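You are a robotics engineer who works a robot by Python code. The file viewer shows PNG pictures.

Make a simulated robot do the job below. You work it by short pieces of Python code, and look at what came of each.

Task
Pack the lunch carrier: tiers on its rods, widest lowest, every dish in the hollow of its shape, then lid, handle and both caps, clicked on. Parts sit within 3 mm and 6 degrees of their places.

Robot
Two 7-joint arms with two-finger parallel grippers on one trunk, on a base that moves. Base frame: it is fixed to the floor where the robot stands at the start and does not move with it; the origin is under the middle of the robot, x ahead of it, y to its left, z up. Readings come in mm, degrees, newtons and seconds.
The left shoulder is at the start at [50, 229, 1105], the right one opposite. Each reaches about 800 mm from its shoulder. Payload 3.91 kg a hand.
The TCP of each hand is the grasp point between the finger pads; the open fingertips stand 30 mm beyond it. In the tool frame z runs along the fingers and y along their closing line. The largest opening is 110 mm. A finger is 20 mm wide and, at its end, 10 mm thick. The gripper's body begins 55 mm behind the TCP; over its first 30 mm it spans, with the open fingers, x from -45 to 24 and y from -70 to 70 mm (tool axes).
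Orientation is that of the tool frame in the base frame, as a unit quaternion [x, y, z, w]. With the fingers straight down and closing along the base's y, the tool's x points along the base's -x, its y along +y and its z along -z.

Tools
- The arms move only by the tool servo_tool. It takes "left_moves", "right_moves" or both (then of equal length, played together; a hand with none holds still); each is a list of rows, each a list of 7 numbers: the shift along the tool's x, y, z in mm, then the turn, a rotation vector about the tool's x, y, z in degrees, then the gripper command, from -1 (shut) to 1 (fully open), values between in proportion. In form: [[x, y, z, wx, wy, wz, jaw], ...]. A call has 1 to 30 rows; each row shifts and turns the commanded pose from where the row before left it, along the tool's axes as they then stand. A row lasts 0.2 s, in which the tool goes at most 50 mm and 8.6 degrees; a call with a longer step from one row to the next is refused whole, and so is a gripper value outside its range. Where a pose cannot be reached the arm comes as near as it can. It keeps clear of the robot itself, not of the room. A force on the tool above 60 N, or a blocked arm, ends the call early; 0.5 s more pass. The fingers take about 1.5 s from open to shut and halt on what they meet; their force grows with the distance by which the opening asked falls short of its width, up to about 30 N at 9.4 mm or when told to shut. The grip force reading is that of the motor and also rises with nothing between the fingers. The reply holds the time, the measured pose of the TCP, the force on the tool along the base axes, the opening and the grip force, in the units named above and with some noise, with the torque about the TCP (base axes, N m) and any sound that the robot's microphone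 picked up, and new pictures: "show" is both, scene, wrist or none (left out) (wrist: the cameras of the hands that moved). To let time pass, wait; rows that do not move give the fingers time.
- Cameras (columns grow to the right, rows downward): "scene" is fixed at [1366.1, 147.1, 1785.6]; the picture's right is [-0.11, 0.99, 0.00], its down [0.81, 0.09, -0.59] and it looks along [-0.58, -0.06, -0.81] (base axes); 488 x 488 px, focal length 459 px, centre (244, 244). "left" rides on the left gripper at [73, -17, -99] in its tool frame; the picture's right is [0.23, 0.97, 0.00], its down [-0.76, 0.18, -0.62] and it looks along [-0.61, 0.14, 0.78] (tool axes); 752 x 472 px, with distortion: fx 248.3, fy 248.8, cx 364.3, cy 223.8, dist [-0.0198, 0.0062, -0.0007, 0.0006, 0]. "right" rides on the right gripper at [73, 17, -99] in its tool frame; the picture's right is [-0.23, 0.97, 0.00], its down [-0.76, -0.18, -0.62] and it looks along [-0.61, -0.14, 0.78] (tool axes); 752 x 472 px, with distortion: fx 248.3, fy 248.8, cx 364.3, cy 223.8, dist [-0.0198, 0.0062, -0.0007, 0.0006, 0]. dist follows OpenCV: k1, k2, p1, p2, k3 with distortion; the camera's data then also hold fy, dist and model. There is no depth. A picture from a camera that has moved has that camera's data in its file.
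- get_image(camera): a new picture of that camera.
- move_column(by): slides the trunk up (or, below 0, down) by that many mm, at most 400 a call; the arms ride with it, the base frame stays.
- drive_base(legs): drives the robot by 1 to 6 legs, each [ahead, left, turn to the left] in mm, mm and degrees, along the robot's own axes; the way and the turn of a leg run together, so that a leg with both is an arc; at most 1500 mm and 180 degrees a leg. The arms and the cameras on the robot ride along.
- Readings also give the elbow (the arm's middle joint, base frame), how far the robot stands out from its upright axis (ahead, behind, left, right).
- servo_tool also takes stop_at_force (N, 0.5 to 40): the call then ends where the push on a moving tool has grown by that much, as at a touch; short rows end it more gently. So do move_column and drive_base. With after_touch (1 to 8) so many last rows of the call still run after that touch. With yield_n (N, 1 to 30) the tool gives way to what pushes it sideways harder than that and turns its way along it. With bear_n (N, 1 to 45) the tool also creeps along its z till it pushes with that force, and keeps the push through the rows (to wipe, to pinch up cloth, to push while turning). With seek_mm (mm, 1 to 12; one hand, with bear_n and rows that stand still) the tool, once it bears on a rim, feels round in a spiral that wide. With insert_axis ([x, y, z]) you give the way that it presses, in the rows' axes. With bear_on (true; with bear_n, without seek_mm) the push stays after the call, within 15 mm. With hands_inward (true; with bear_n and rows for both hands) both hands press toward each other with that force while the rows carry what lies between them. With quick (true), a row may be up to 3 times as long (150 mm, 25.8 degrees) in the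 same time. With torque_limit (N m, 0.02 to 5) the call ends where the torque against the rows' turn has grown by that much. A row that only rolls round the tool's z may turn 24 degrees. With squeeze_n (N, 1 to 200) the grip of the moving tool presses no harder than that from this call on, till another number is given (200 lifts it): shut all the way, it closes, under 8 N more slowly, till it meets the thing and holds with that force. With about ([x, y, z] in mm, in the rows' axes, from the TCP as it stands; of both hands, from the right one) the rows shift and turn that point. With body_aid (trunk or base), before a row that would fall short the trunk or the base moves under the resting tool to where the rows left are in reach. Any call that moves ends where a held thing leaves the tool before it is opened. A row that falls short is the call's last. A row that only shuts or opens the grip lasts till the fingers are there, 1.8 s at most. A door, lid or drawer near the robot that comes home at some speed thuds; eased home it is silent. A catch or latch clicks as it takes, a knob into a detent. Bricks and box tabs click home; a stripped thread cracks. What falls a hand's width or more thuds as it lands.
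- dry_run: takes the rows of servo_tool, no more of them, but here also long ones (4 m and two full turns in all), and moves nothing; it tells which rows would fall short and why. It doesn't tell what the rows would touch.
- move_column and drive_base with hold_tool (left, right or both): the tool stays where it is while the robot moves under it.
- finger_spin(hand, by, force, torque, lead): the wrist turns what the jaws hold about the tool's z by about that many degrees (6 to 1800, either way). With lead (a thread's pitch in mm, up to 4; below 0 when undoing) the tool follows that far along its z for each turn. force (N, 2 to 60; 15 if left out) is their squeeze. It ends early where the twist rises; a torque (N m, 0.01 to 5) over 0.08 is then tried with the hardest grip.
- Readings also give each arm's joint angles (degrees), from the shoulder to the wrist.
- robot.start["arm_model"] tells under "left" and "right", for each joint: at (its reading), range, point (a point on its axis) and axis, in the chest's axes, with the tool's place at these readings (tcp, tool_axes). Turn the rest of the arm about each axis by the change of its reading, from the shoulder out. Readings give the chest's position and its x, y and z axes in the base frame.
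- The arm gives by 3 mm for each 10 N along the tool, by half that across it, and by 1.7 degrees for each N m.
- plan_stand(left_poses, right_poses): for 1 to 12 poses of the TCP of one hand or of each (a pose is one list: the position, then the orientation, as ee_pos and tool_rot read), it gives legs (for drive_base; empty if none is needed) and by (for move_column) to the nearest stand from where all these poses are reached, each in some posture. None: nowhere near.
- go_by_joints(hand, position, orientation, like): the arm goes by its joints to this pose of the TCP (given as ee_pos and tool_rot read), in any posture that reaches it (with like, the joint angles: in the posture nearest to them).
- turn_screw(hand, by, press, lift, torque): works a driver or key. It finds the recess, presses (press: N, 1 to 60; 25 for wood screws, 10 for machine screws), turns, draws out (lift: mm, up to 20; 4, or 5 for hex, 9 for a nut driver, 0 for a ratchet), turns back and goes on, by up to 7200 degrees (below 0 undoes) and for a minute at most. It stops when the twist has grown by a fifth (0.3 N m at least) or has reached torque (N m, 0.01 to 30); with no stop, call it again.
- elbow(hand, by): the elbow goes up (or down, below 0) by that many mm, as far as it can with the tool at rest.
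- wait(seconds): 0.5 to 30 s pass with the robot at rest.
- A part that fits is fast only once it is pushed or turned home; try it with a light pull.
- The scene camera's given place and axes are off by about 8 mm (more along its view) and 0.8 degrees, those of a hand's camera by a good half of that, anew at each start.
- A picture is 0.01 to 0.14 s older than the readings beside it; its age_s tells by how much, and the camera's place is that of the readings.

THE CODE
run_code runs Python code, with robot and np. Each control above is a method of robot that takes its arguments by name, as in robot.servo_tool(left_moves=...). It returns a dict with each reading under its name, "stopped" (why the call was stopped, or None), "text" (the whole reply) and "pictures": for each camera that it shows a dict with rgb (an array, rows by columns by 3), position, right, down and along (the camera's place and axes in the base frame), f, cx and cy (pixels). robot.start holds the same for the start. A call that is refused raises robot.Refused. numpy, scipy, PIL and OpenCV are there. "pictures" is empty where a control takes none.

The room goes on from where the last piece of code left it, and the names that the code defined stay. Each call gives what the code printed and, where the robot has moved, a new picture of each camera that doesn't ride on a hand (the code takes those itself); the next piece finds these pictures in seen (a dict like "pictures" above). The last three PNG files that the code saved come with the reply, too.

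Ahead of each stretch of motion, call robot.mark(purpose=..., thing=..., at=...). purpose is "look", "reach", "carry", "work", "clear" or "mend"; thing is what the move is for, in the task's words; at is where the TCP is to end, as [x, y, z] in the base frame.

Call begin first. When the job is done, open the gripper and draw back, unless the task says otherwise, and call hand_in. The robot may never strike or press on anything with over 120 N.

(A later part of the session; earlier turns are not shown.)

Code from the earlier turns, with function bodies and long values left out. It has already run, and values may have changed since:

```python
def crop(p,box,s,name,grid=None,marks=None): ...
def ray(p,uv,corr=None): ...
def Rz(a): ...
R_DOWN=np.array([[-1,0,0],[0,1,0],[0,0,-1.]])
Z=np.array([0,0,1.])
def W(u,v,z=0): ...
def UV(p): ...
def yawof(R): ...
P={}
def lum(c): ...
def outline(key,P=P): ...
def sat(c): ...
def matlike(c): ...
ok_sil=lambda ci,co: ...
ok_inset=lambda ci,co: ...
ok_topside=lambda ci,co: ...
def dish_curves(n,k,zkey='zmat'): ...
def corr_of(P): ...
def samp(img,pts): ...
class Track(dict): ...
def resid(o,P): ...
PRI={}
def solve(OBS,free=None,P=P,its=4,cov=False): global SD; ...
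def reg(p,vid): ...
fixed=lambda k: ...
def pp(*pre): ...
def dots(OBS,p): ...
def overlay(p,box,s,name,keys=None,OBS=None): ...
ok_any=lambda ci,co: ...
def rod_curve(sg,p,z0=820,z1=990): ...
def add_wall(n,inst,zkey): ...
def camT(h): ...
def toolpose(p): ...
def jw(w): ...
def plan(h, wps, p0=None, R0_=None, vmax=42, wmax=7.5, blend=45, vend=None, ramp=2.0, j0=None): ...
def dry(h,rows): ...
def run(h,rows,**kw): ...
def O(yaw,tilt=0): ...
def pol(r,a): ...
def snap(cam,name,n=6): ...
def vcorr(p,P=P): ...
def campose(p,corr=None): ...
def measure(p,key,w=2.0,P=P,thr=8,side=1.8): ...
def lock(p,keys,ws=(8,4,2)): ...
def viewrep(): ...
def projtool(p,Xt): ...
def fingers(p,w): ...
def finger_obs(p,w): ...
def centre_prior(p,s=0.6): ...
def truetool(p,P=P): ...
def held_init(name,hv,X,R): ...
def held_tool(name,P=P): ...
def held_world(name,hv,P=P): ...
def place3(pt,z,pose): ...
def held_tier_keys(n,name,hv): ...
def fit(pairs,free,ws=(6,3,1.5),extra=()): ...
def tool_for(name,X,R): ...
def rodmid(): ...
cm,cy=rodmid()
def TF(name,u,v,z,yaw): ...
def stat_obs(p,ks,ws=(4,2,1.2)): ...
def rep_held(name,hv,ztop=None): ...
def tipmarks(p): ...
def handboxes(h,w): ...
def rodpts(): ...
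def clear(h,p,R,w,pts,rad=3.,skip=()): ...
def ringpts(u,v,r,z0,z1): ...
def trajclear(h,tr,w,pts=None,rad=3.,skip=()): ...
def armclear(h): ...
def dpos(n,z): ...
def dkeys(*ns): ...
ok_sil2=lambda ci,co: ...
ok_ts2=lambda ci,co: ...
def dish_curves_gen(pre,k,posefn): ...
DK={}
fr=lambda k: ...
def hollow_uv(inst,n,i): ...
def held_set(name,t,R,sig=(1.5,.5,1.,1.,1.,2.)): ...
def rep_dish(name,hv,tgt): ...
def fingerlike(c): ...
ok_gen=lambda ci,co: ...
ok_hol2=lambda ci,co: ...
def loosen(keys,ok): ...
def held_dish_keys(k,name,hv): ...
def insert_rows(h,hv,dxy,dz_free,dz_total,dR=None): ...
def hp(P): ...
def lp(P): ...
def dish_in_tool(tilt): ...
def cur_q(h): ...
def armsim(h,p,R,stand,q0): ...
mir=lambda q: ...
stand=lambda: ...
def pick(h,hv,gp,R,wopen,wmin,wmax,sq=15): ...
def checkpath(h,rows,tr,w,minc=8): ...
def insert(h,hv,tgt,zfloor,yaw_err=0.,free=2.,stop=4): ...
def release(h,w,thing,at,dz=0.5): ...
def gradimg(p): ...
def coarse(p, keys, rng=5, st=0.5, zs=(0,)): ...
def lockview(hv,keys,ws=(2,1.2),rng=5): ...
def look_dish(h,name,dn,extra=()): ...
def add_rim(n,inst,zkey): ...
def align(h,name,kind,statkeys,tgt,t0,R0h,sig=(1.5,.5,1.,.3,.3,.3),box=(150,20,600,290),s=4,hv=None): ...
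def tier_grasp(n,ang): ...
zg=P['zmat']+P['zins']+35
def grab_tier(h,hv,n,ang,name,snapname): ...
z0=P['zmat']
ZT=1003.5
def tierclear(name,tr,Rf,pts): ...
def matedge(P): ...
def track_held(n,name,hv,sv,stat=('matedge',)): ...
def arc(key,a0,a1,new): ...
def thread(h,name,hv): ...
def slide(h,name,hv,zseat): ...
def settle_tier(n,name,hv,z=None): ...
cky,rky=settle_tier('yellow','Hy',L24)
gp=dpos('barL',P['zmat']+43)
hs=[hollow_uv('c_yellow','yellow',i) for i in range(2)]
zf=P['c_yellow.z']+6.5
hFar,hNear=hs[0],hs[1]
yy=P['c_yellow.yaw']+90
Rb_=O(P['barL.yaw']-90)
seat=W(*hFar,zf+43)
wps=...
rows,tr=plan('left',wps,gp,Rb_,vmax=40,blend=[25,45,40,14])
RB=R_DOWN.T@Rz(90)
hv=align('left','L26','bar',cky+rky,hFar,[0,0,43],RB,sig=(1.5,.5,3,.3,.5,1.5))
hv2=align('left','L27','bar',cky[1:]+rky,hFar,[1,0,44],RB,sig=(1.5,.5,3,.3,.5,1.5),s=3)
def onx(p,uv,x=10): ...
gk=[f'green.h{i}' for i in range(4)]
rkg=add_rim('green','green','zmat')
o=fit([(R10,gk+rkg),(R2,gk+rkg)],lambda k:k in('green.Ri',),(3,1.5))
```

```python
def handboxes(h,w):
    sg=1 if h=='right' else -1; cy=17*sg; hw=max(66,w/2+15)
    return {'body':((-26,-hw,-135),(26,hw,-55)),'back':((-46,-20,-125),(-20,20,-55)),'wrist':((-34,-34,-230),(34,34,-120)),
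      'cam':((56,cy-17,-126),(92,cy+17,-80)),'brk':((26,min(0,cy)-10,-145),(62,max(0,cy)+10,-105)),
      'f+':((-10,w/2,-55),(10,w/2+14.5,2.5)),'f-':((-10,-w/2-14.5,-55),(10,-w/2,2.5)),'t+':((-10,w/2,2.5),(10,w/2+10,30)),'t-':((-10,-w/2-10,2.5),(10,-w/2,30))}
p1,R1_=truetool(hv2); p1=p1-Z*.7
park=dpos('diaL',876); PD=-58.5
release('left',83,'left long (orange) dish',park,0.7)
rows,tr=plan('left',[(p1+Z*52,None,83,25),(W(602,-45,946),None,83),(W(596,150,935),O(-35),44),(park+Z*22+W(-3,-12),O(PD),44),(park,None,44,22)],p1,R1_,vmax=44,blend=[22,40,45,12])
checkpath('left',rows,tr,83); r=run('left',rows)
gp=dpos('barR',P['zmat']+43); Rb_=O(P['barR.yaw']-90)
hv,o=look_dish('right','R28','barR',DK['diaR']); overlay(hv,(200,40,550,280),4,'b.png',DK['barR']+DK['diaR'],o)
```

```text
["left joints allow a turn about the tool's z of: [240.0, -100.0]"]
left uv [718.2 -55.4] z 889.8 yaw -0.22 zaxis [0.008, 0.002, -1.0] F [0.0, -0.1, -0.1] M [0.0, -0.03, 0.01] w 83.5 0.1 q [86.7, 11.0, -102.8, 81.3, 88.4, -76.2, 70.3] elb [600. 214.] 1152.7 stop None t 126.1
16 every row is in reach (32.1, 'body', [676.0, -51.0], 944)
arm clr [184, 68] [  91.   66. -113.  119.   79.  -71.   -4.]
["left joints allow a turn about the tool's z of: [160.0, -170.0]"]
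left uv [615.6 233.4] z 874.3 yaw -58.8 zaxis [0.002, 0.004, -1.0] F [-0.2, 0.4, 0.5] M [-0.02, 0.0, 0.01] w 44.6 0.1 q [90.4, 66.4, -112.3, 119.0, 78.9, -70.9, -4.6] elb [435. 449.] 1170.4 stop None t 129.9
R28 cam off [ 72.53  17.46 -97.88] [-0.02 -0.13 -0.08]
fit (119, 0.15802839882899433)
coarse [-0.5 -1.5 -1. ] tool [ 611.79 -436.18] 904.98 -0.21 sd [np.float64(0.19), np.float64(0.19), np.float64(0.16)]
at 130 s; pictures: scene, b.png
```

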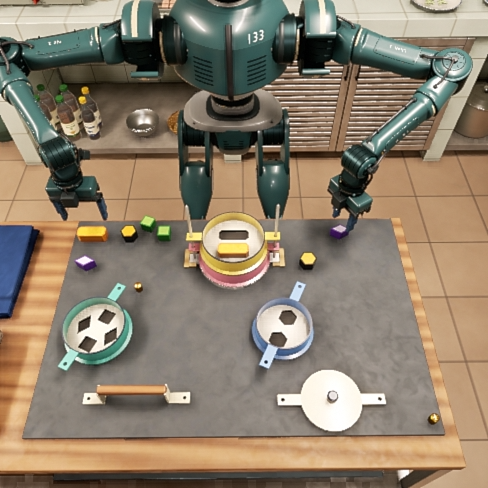

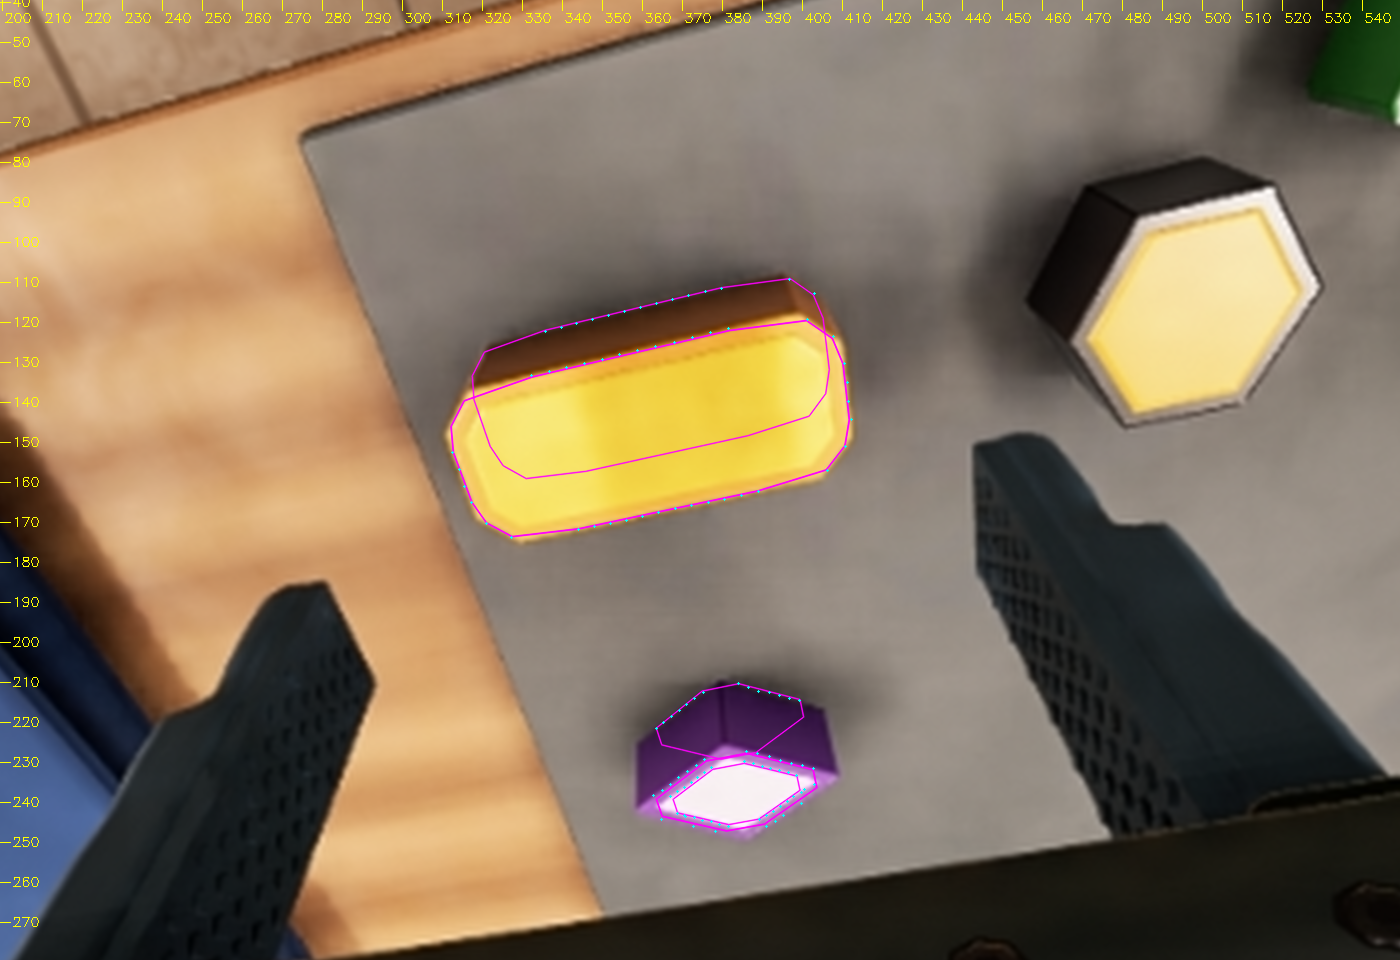

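```python
robot.mark(purpose='reach',thing='right long (orange) dish',at=gp.tolist())
pick('right',R28,gp,Rb_,88,72,78)
seat=W(*hNear,zf+43)
wps=[(gp+Z*62+W(0,6),None,None,28),(W(604,-250,945),O(yy)),(W(606,-62,950),None),(W(*hNear,948),None,None,30),(seat+Z*17,None,None,18)]
rows,tr=plan('right',wps,gp,Rb_,vmax=40,blend=[25,45,28,14]); checkpath('right',rows,tr,76)
robot.mark(purpose='carry',thing='right long (orange) dish',at=seat.tolist())
r=run('right',rows); print(armclear('right'))
hv=align('right','R29','bar',cky[1:]+rky,hNear,[0,0,43],RB,sig=(1.5,.5,3,.3,.5,1.5))
```

```text
pick clr (217.1, 'body', [612.0, -436.0], 902)
["right joints allow a turn about the tool's z of: [310.0, -30.0]"]
right uv [ 615.6 -437.5] z 831.5 yaw -0.22 zaxis [0.0, -0.004, -1.0] F [-0.1, 0.9, 0.2] M [0.02, 0.01, 0.03] w 75.7 13.8 q [80.2, 76.4, -107.8, 109.6, -102.3, 65.3, -143.2] elb [ 390. -584.] 1150.4 stop None t 132.7
18 every row is in reach (34.0, 'body', [661.0, -53.0], 939)
arm clr [196, 79] [ 85.  15. -98.  95. -95.  81. -98.]
["right joints allow a turn about the tool's z of: [270.0, -70.0]"]
right uv [664.2 -53.4] z 904.3 yaw -0.22 zaxis [0.0, -0.004, -1.0] F [-0.1, 0.0, -0.5] M [0.01, 0.02, -0.03] w 75.7 14.0 q [85.3, 14.5, -99.0, 94.8, -95.5, 80.4, -98.4] elb [ 600. -342.] 1149.4 stop None t 136.7
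[196, 76]
R29 cam off [ 73.85  15.47 -96.64] [-0.13  0.01  0.04]
fit (86, 0.2346870189683392)
coarse [-1.  0. -1.] tool [664.75 -53.94] 904.78 -0.26 sd [np.float64(0.13), np.float64(0.12), np.float64(0.07)]
fit (51, 0.1749978223951157)
in hand [ 0.53 -0.06 43.7 ] [-0.05, -0.05, -0.05] dish [664.2  -54.08] 861.08 axis [-0.0, 0.001, 1.0] yaw 89.8 off [ 2.25 -0.89] tool [664.75 -53.94] 904.78
at 137 s; pictures: scene, a.png
```

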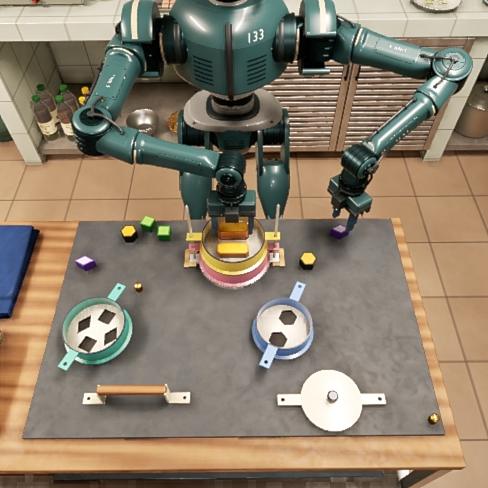

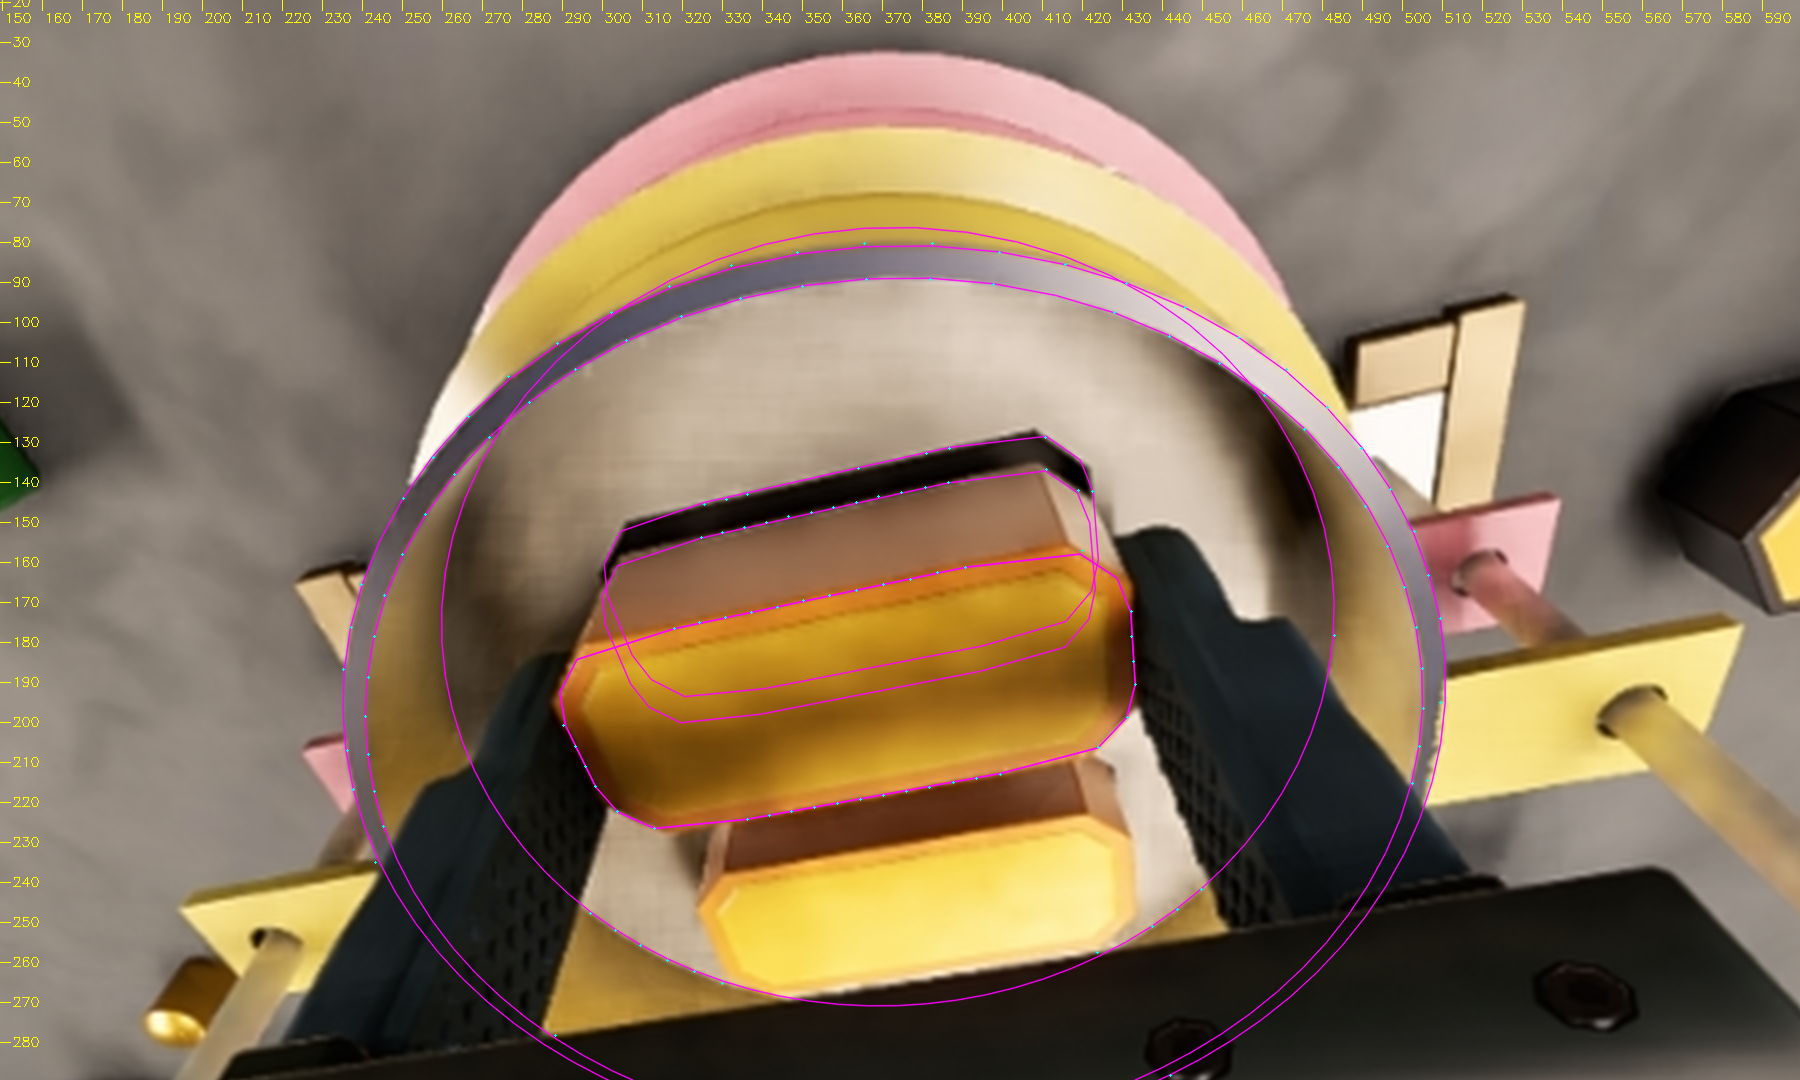

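```python
left=insert('right',hv,hNear,zf,yaw_err=0.19,free=1.5)
hv2=align('right','R30','bar',rky,hNear,[.5,0,43.7],RB,sig=(1.5,.5,3,.3,.5,1.5),s=3)
p1,R1_=truetool(hv2); p1=p1-Z*.7
for ang in (70,75,80):
    g,yw=tier_grasp('green',ang)
    rows,tr=plan('right',[(p1+Z*52,None,83,25),(W(604,-70,946),None,83),(W(604,-250,950),O(-15),36),(W(790,-390,950),O(yw),36),(W(*g,925),None,36),(W(*g,900),None,36,24)],p1,R1_,vmax=44,blend=[22,30,45,30,12])
    print(ang,g,yw,len(rows),dry('right',rows+[[0,0,30,0,0,0,0]]*2),trajclear('right',tr,83))
    gc=cm+pol(70.3,90+ang); print(clear('right',W(*gc,883+51),O(ang-180),20,rodpts()))
```

```text
corr [-2.25  0.88] down 16.853911266739487
["right joints allow a turn about the tool's z of: [270.0, -70.0]", "stopped in row 8 (right hand): the force on the tool changed by as much as was asked; the commanded pose now lies on the row's line, as far along as the tool got"]
right uv [660.5 -54.7] z 890.2 yaw -0.56 zaxis [0.006, 0.0, -1.0] F [0.4, -0.2, 0.1] M [0.02, -0.02, -0.01] w 75.7 14.0 q [84.0, 14.2, -100.0, 94.6, -97.1, 79.2, -97.5] elb [ 600. -342.] 1140.8 stop stopped in row 8 (right hand): the force on the tool changed by as much as was asked; the commanded pose now lies on the row's line, as far along as the tool got t 139.1
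went 14.1 left to floor 1.3
R30 cam off [ 72.11  18.16 -98.74] [0.17 0.15 0.  ]
fit (75, 0.22390874983435227)
coarse [-1.5 -1.  -1. ] tool [662.42 -53.51] 890.72 -0.56 sd [np.float64(0.13), np.float64(0.11), np.float64(0.06)]
fit (38, 0.19978713373397397)
in hand [ 0.33 -0.07 43.64] [-0.11, -0.34, -0.0] dish [662.24 -53.71] 847.08 axis [-0.009, -0.0, 1.0] yaw 89.44 off [ 0.29 -0.52] tool [662.42 -53.51] 890.72
70 [ 849.98 -422.38] -45.05331781108327 17 every row is in reach (33.0, 'body', [656.0, -55.0], 938)
(8.5, 'cam')
75 [ 854.5  -426.53] -40.05331781108327 17 every row is in reach (33.0, 'body', [655.0, -56.0], 939)
(13.3, 'cam')
80 [ 859.37 -430.27] -35.05331781108327 18 every row is in reach (33.1, 'body', [658.0, -55.0], 935)
(20.5, 'cam')
at 139 s; pictures: scene, a.png
```

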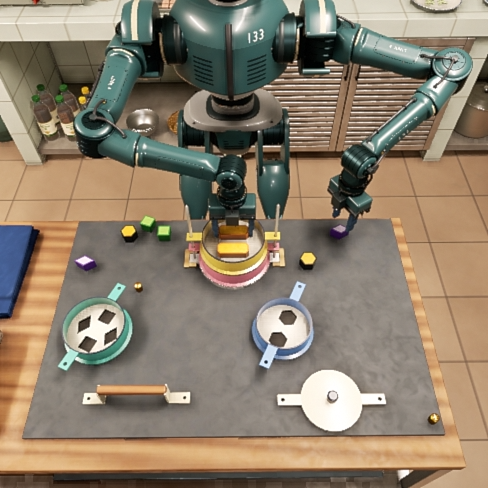

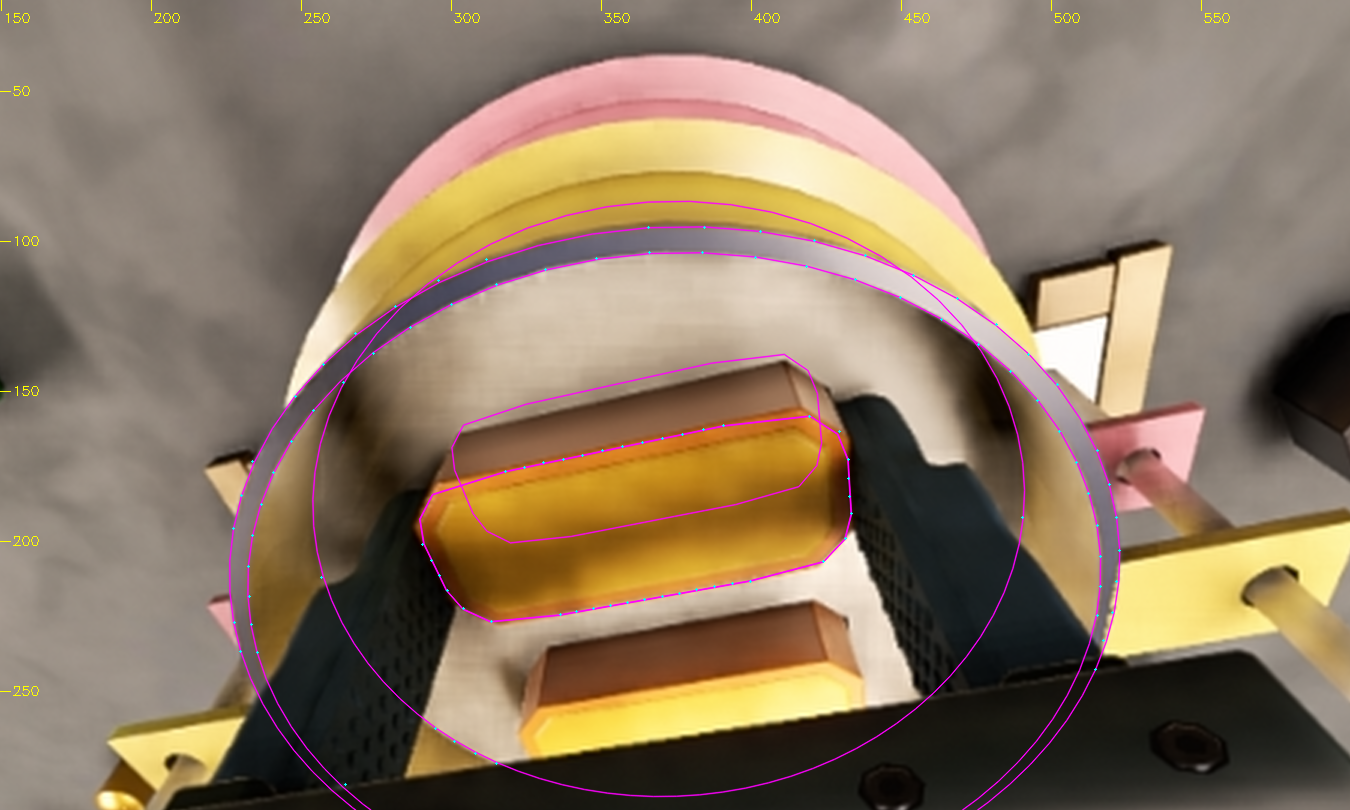

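```python
ang=75; g,yw=tier_grasp('green',ang)
release('right',83,'right long (orange) dish',p1+Z*55,0.7)
rows,tr=plan('right',[(p1+Z*52,None,83,25),(W(604,-70,946),None,83),(W(606,-250,950),O(-15),36),(W(790,-390,950),O(yw),36),(W(*g,925),None,36),(W(*g,900),None,36,24)],p1,R1_,vmax=44,blend=[22,30,45,30,12])
checkpath('right',rows,tr,83)
robot.mark(purpose='reach',thing='third (green) tier',at=W(*g,zg).tolist())
r=run('right',rows)
hv=snap('right','R31'); snap('scene','S31'); o=lockview(hv,gk+rkg)
o=fit([(hv,gk+rkg)],lambda k:k.startswith(('R31.d','dia.h','cube.h','green.a','green.b','green.y','green.Ri')) and k!='green.yaw',(2,1.2)); pp('green','dia.h','cube.h');tp,tR=truetool(hv);print(UV(tp),tp[2],yawof(tR))
overlay(hv,(200,0,700,280),3.5,'a.png',gk+rkg,o); crop(S31,(170,190,300,300),7,'b.png',10)
```

```text
["right joints allow a turn about the tool's z of: [270.0, -70.0]"]
right uv [660.7 -53.9] z 889.7 yaw -0.56 zaxis [0.006, -0.002, -1.0] F [0.5, -0.9, -0.3] M [0.0, -0.02, -0.02] w 83.3 0.1 q [84.0, 14.3, -100.1, 94.9, -97.1, 79.2, -97.3] elb [ 600. -342.] 1140.8 stop None t 139.8
17 every row is in reach (33.0, 'body', [655.0, -56.0], 939)
arm clr [193, 72] [  84.   35.  -96.   43.  -86.   80. -132.]
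["right joints allow a turn about the tool's z of: [300.0, -40.0]"]
right uv [ 850.6 -427. ] z 896.9 yaw -40.2 zaxis [-0.005, 0.006, -1.0] F [0.1, -0.1, -0.4] M [0.0, -0.02, 0.0] w 36.5 0.0 q [82.9, 36.2, -95.2, 44.4, -87.0, 79.5, -131.4] elb [ 557. -450.] 1143.2 stop None t 143.7
R31 cam off [ 74.39  17.69 -97.65] [-0.02  0.01 -0.12]
fit (217, 0.16285980611030895)
coarse [-0.5 -2.   0. ] tool [ 851.05 -424.98] 897.29 -40.07 sd [np.float64(0.14), np.float64(0.15), np.float64(0.1)]
fit (218, 0.12188998161627425)
{'cube.h0': 33.49, 'dia.h0': 54.83, 'dia.h1': 33.72, 'green.u': 899.76, 'green.v': -372.7, 'green.yaw': -25.05, 'green.R': 70, 'green.a0': 38.03, 'green.b0': 0.05, 'green.y0': -0.02, 'green.a1': -37.92, 'green.b1': 0.07, 'green.y1': 0.06, 'green.a2': 0.11, 'green.b2': 36.99, 'green.y2': 0.04, 'green.a3': -0.02, 'green.b3': -36.88, 'green.y3': 0.28, 'green.Ri': 68.73, 'green.Rf': 79.0}
[ 851.13 -425.  ] 897.2576265298998 -40.07306801015116
at 144 s; pictures: scene, a.png, b.png
```

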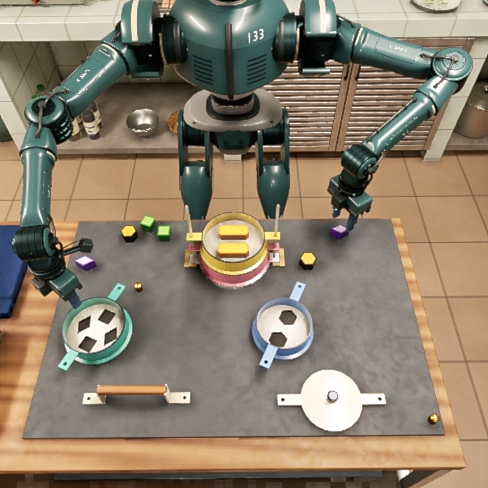

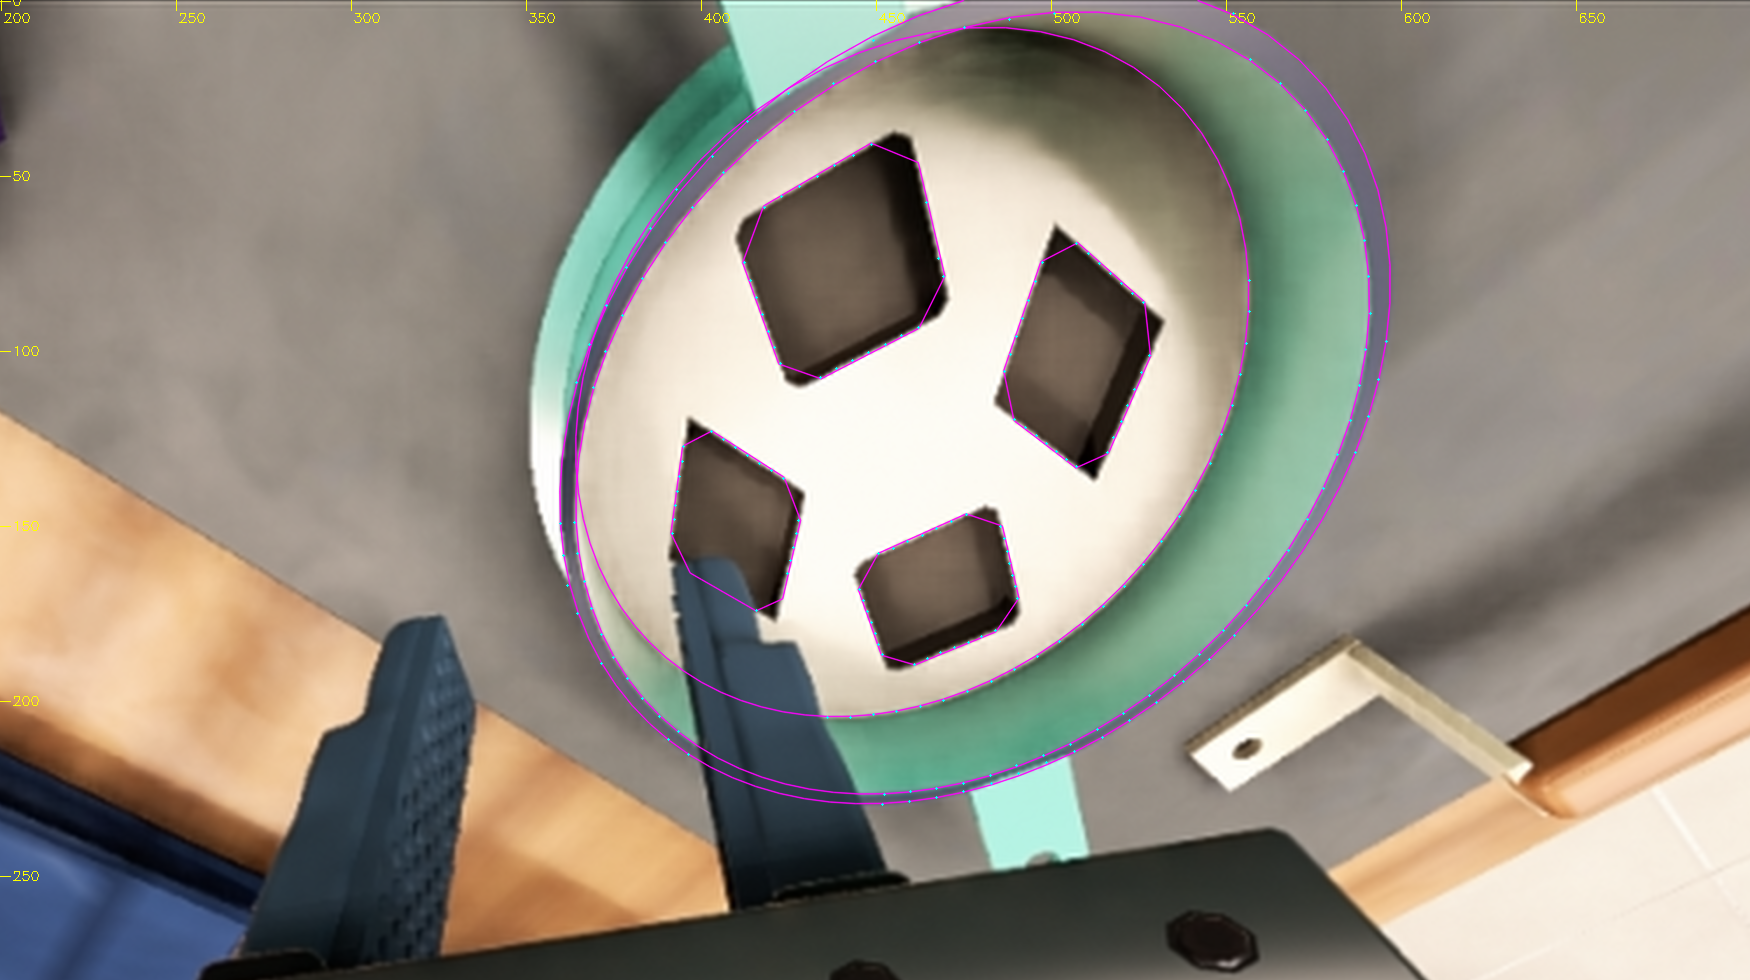

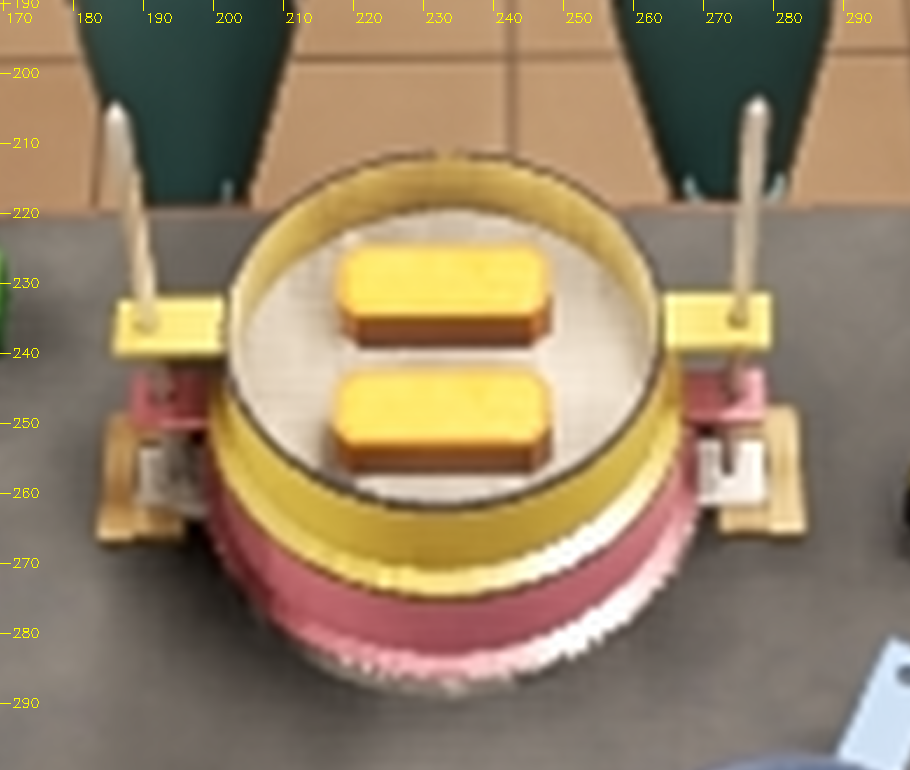

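```python
hv=grab_tier('right',R31,'green',75,'Hg','R32'); tp,tR=truetool(hv)
wps=[(*TF('Hg',899,-372,z0+55,-25),None,25),(*TF('Hg',872,-335,z0+215,-42),None),(*TF('Hg',780,-190,z0+240,-68),None),(*TF('Hg',*cm,z0+238,cy),None,30),(*TF('Hg',*cm,ZT+9-45,cy),None,20)]
rows,tr=plan('right',wps,tp,tR,vmax=36,blend=[25,45,40,22]); checkpath('right',rows,tr,3); tc=tierclear('Hg',tr,80,rodpts()); print(tc); assert min(tc[:-2])>12
robot.mark(purpose='carry',thing='third (green) tier',at=(wps[-1][0]-Z*84).tolist())
r=run('right',rows)
snap('right','R33');snap('scene','S33'); o=track_held('green','Hg',R33,S33,['matedge',arc('c_yellow.rim',120,200,'t1'),arc('c_yellow.rimo',120,200,'t2')])
```

```text
["right joints allow a turn about the tool's z of: [310.0, -30.0]"]
right uv [ 855.5 -429.3] z 840.8 yaw -40.09 zaxis [0.002, -0.001, -1.0] F [-0.7, -0.1, 0.1] M [0.01, -0.03, -0.04] w 4.8 30.1 q [76.9, 31.3, -94.9, 34.9, -86.9, 74.0, -135.9] elb [ 565. -430.] 1109.4 stop None t 145.6
R32 cam off [ 74.79  18.03 -97.83] [ 0.09 -0.11  0.08]
fit (103, 0.41335915856470357)
coarse [ 1.5 -2.  -1. ] tool [ 854.55 -426.73] 841.4 -39.95 sd [np.float64(0.13), np.float64(0.14), np.float64(0.12)]
fit (109, 0.1064135258110555)
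[ 0.25 70.65 52.22] [-0.01, 0.11, 0.06, 0.18, -0.14, 0.7]
24 every row is in reach (43.6, 't+', [680.0, -144.0], 1081)
arm clr [250, 190] [101.  13. -96. 103. -80.  85.  14.]
[192, 192, 190, 183, 171, 161, 151, 140, 121, 100, 86, 66, 43, 27, 25, 24, 24, 24, 24, 26, 24, 24, 13, 8]
["right joints allow a turn about the tool's z of: [200.0, -180.0]"]
right uv [626.3 -33.9] z 1020.2 yaw -104.32 zaxis [-0.001, 0.002, -1.0] F [0.3, 0.8, -1.9] M [0.0, 0.1, 0.02] w 4.1 30.5 q [102.1, 12.6, -96.1, 101.6, -78.8, 84.4, 12.5] elb [ 596. -331.] 1235.7 stop None t 150.7
R33 cam off [ 73.82  17.43 -96.63] [ 0.18 -0.11 -0.1 ]
fit (234, 0.15570793772470015)
held [696.65 -49.12] 967.77 axis [0.0056, -0.0012, 1.0] yaw -86.90907404347708
  hole [ 702.53 -153.05] 1015.9 off [12.37  3.21]
  hole [691.31  54.64] 1016.3 off [0.38 3.41]
tool [628.1  -33.25] 1021.31 -104.22 [('R33', '.h0', 23, np.float64(-0.03)), ('R33', '.h1', 26, np.float64(0.09)), ('R33', '.h2', 28, np.float64(0.01)), ('R33', '.h3', 20, np.float64(-0.01)), ('R33', 'dge', 34, np.float64(-0.05)), ('R33', 't1', 5, np.float64(0.29)), ('R33', 't2', 8, np.float64(0.08)), ('S33', '.h0', 23, np.float64(0.01)), ('S33', '.h1', 28, np.float64(0.03)), ('S33', '.h2', 16, np.float64(0.02)), ('S33', '.h3', 23, np.float64(0.05))]
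at 151 s; pictures: scene, b.png, a.png
```

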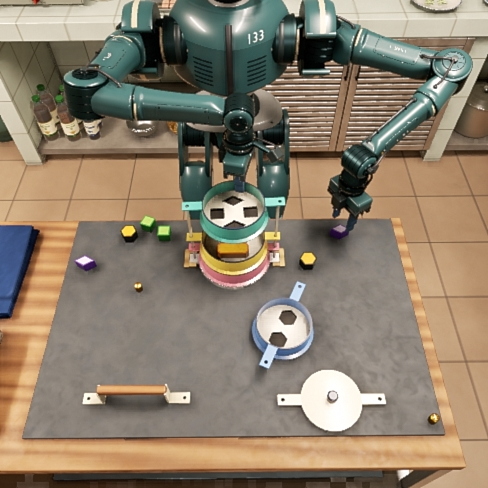

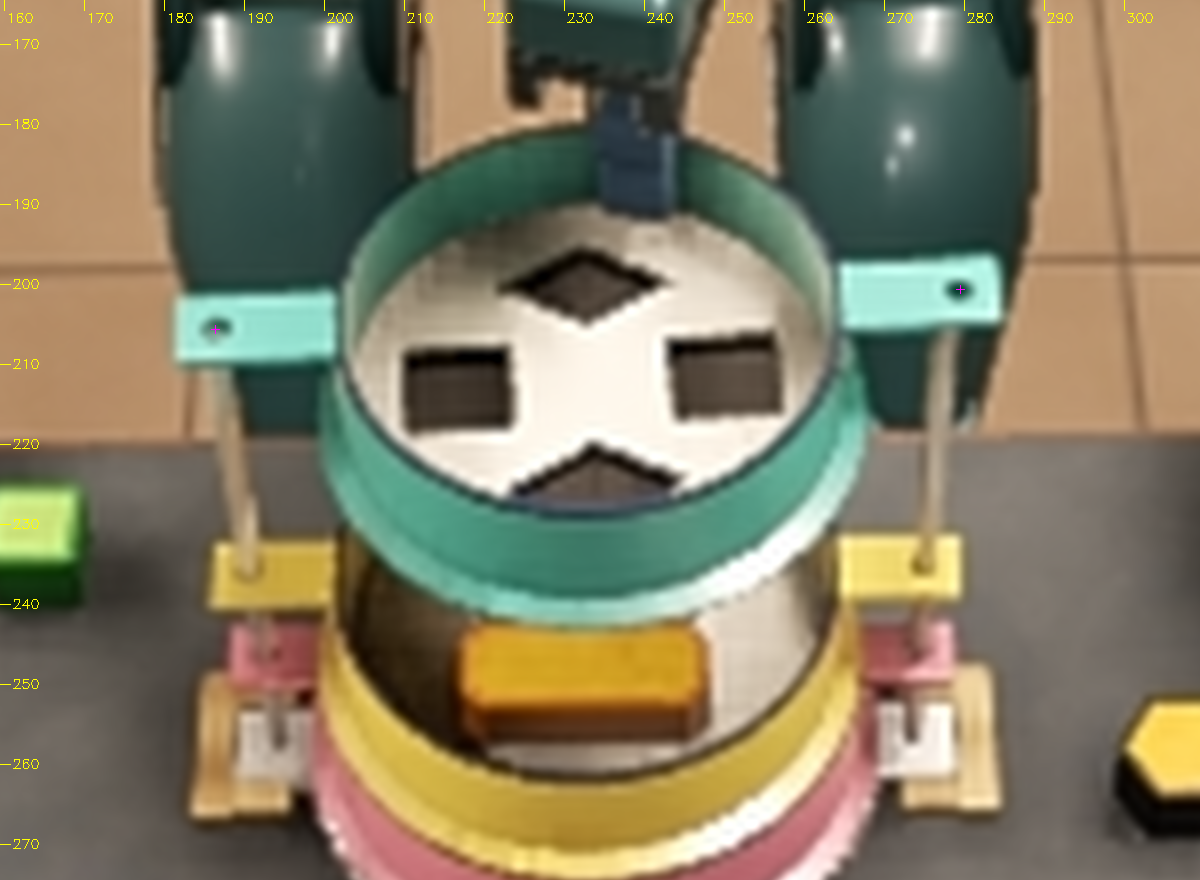

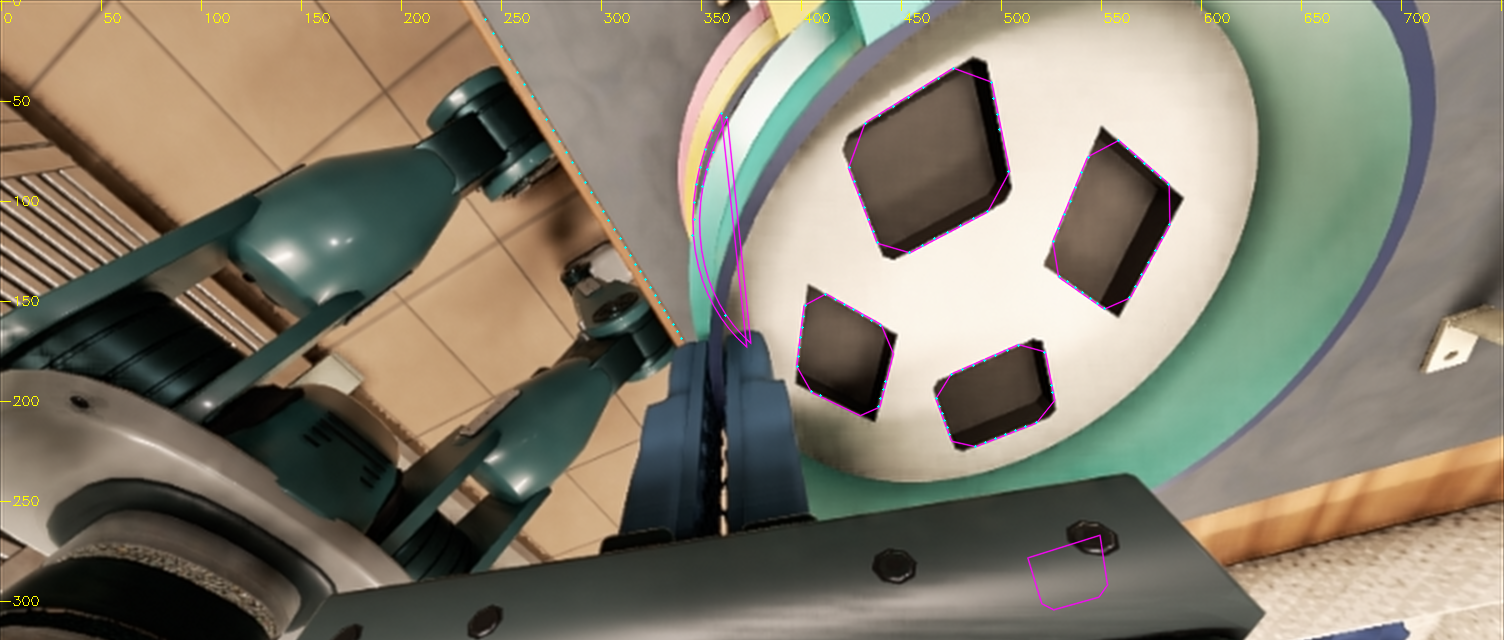

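```python
tp,tR=truetool(R33); pT,RT=TF('Hg',*cm,ZT+6-45,cy)
rows,_=plan('right',[(pT,RT,None)],tp,tR,vmax=5,wmax=2,ramp=1.5)
r=run('right',rows)
snap('right','R34');snap('scene','S34')
for i in range(6): PRI[f'Hg.q{i}']=(P[f'Hg.q{i}'],4)
print([round(P[f'Hg.q{i}'],2) for i in range(6)])
o=track_held('green','Hg',R34,S34,['matedge']); print([round(P[f'Hg.q{i}'],2) for i in range(6)])
```

```text
["right joints allow a turn about the tool's z of: [200.0, -190.0]"]
right uv [618.7 -35. ] z 1015.8 yaw -107.81 zaxis [0.005, -0.003, -1.0] F [-0.7, 0.8, -2.6] M [-0.03, 0.13, -0.03] w 4.1 29.8 q [102.3, 12.5, -96.5, 103.2, -79.4, 83.8, 17.5] elb [ 596. -332.] 1239.0 stop None t 152.0
R34 cam off [ 75.68  17.16 -98.77] [0.06 0.04 0.1 ]
[1.2, -0.03, 1.17, 0.25, -0.22, -2.42]
fit (226, 0.1474470874426438)
held [688.6  -54.42] 963.13 axis [-0.0016, 0.0024, 1.0] yaw -90.55406539006472
  hole [ 687.54 -158.29] 1011.7 off [-2.62 -2.03]
  hole [689.55  49.7 ] 1011.2 off [-1.38 -1.54]
tool [620.79 -34.07] 1016.1 -107.86 [('R34', '.h0', 24, np.float64(-0.03)), ('R34', '.h1', 27, np.float64(0.07)), ('R34', '.h2', 27, np.float64(-0.01)), ('R34', '.h3', 18, np.float64(-0.0)), ('R34', 'dge', 34, np.float64(-0.02)), ('S34', '.h0', 26, np.float64(-0.12)), ('S34', '.h1', 28, np.float64(-0.18)), ('S34', '.h2', 15, np.float64(-0.01)), ('S34', '.h3', 27, np.float64(0.06))]
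[1.22, -0.04, 1.18, 0.28, -0.3, -2.41]
at 152 s; pictures: scene, b.png, a.png
```

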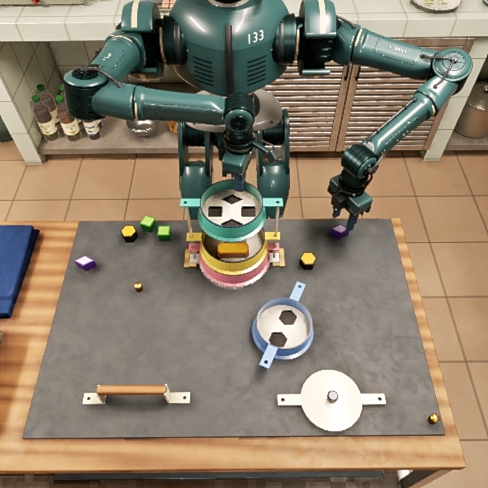

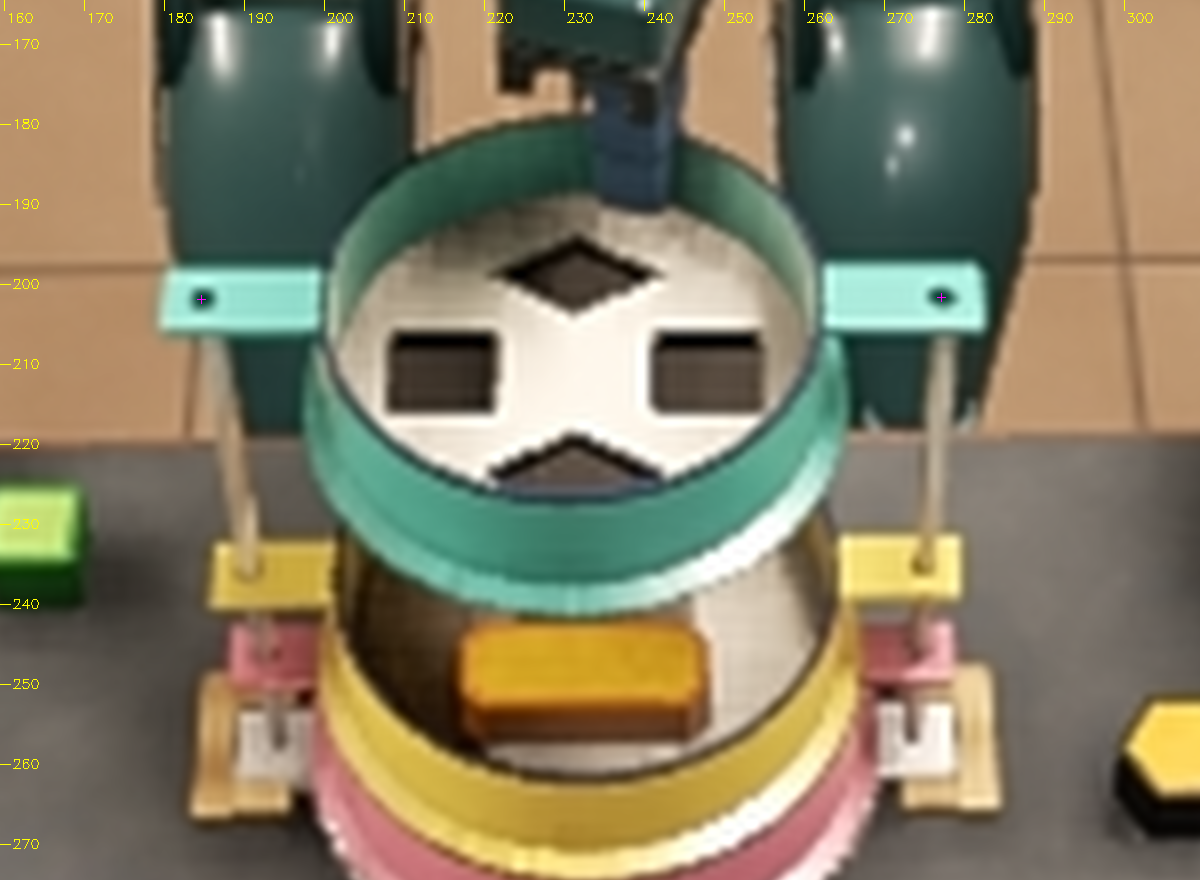

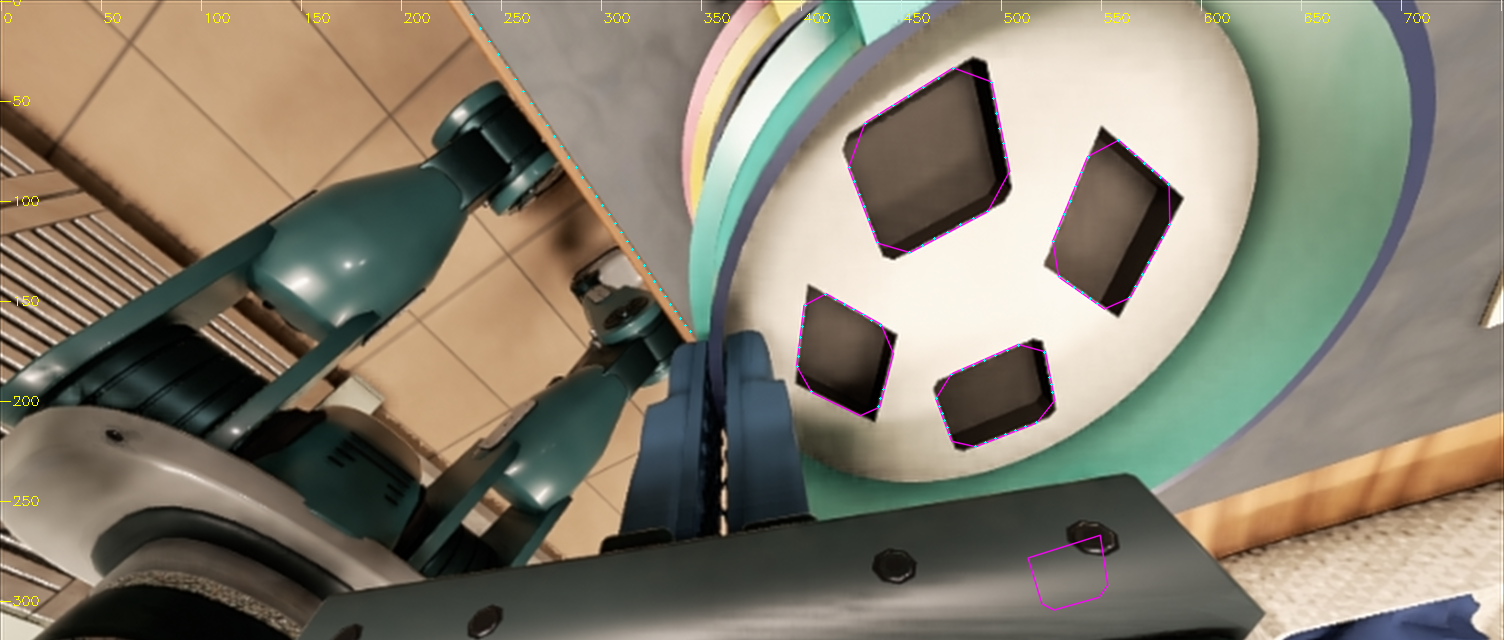

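```python
pT,RT=TF('Hg',*cm,883,cy); print(clear('right',pT,RT,20,rodpts()))
r=thread('right','Hg',R34)
snap('right','R35');snap('scene','S35'); o=track_held('green','Hg',R35,S35,['matedge'])
```

```text
(13.2, 'cam')
["right joints allow a turn about the tool's z of: [200.0, -190.0]"]
right uv [620.5 -34.4] z 989.7 yaw -107.81 zaxis [0.006, -0.001, -1.0] F [0.1, -0.2, -2.1] M [-0.01, 0.05, 0.04] w 4.1 30.1 q [100.3, 12.1, -99.2, 103.1, -82.0, 81.1, 17.7] elb [ 599. -333.] 1224.1 stop None t 154.1
R35 cam off [ 75.25  17.17 -98.37] [ 0.02 -0.11  0.07]
fit (223, 0.15946646111116827)
held [690.5  -52.87] 938.6 axis [-0.0034, 0.0013, 1.0] yaw -90.4037013913618
  hole [ 689.62 -156.79] 987.1 off [-0.54 -0.52]
  hole [691.08  51.21] 986.7 off [ 0.15 -0.02]
tool [622.58 -32.68] 991.49 -107.82 [('R35', '.h0', 22, np.float64(-0.04)), ('R35', '.h1', 28, np.float64(0.12)), ('R35', '.h2', 28, np.float64(0.03)), ('R35', '.h3', 20, np.float64(-0.0)), ('R35', 'dge', 33, np.float64(-0.07)), ('S35', '.h0', 26, np.float64(0.06)), ('S35', '.h1', 27, np.float64(-0.07)), ('S35', '.h2', 16, np.float64(-0.07)), ('S35', '.h3', 23, np.float64(0.05))]
at 154 s; pictures: scene, b.png, a.png
```

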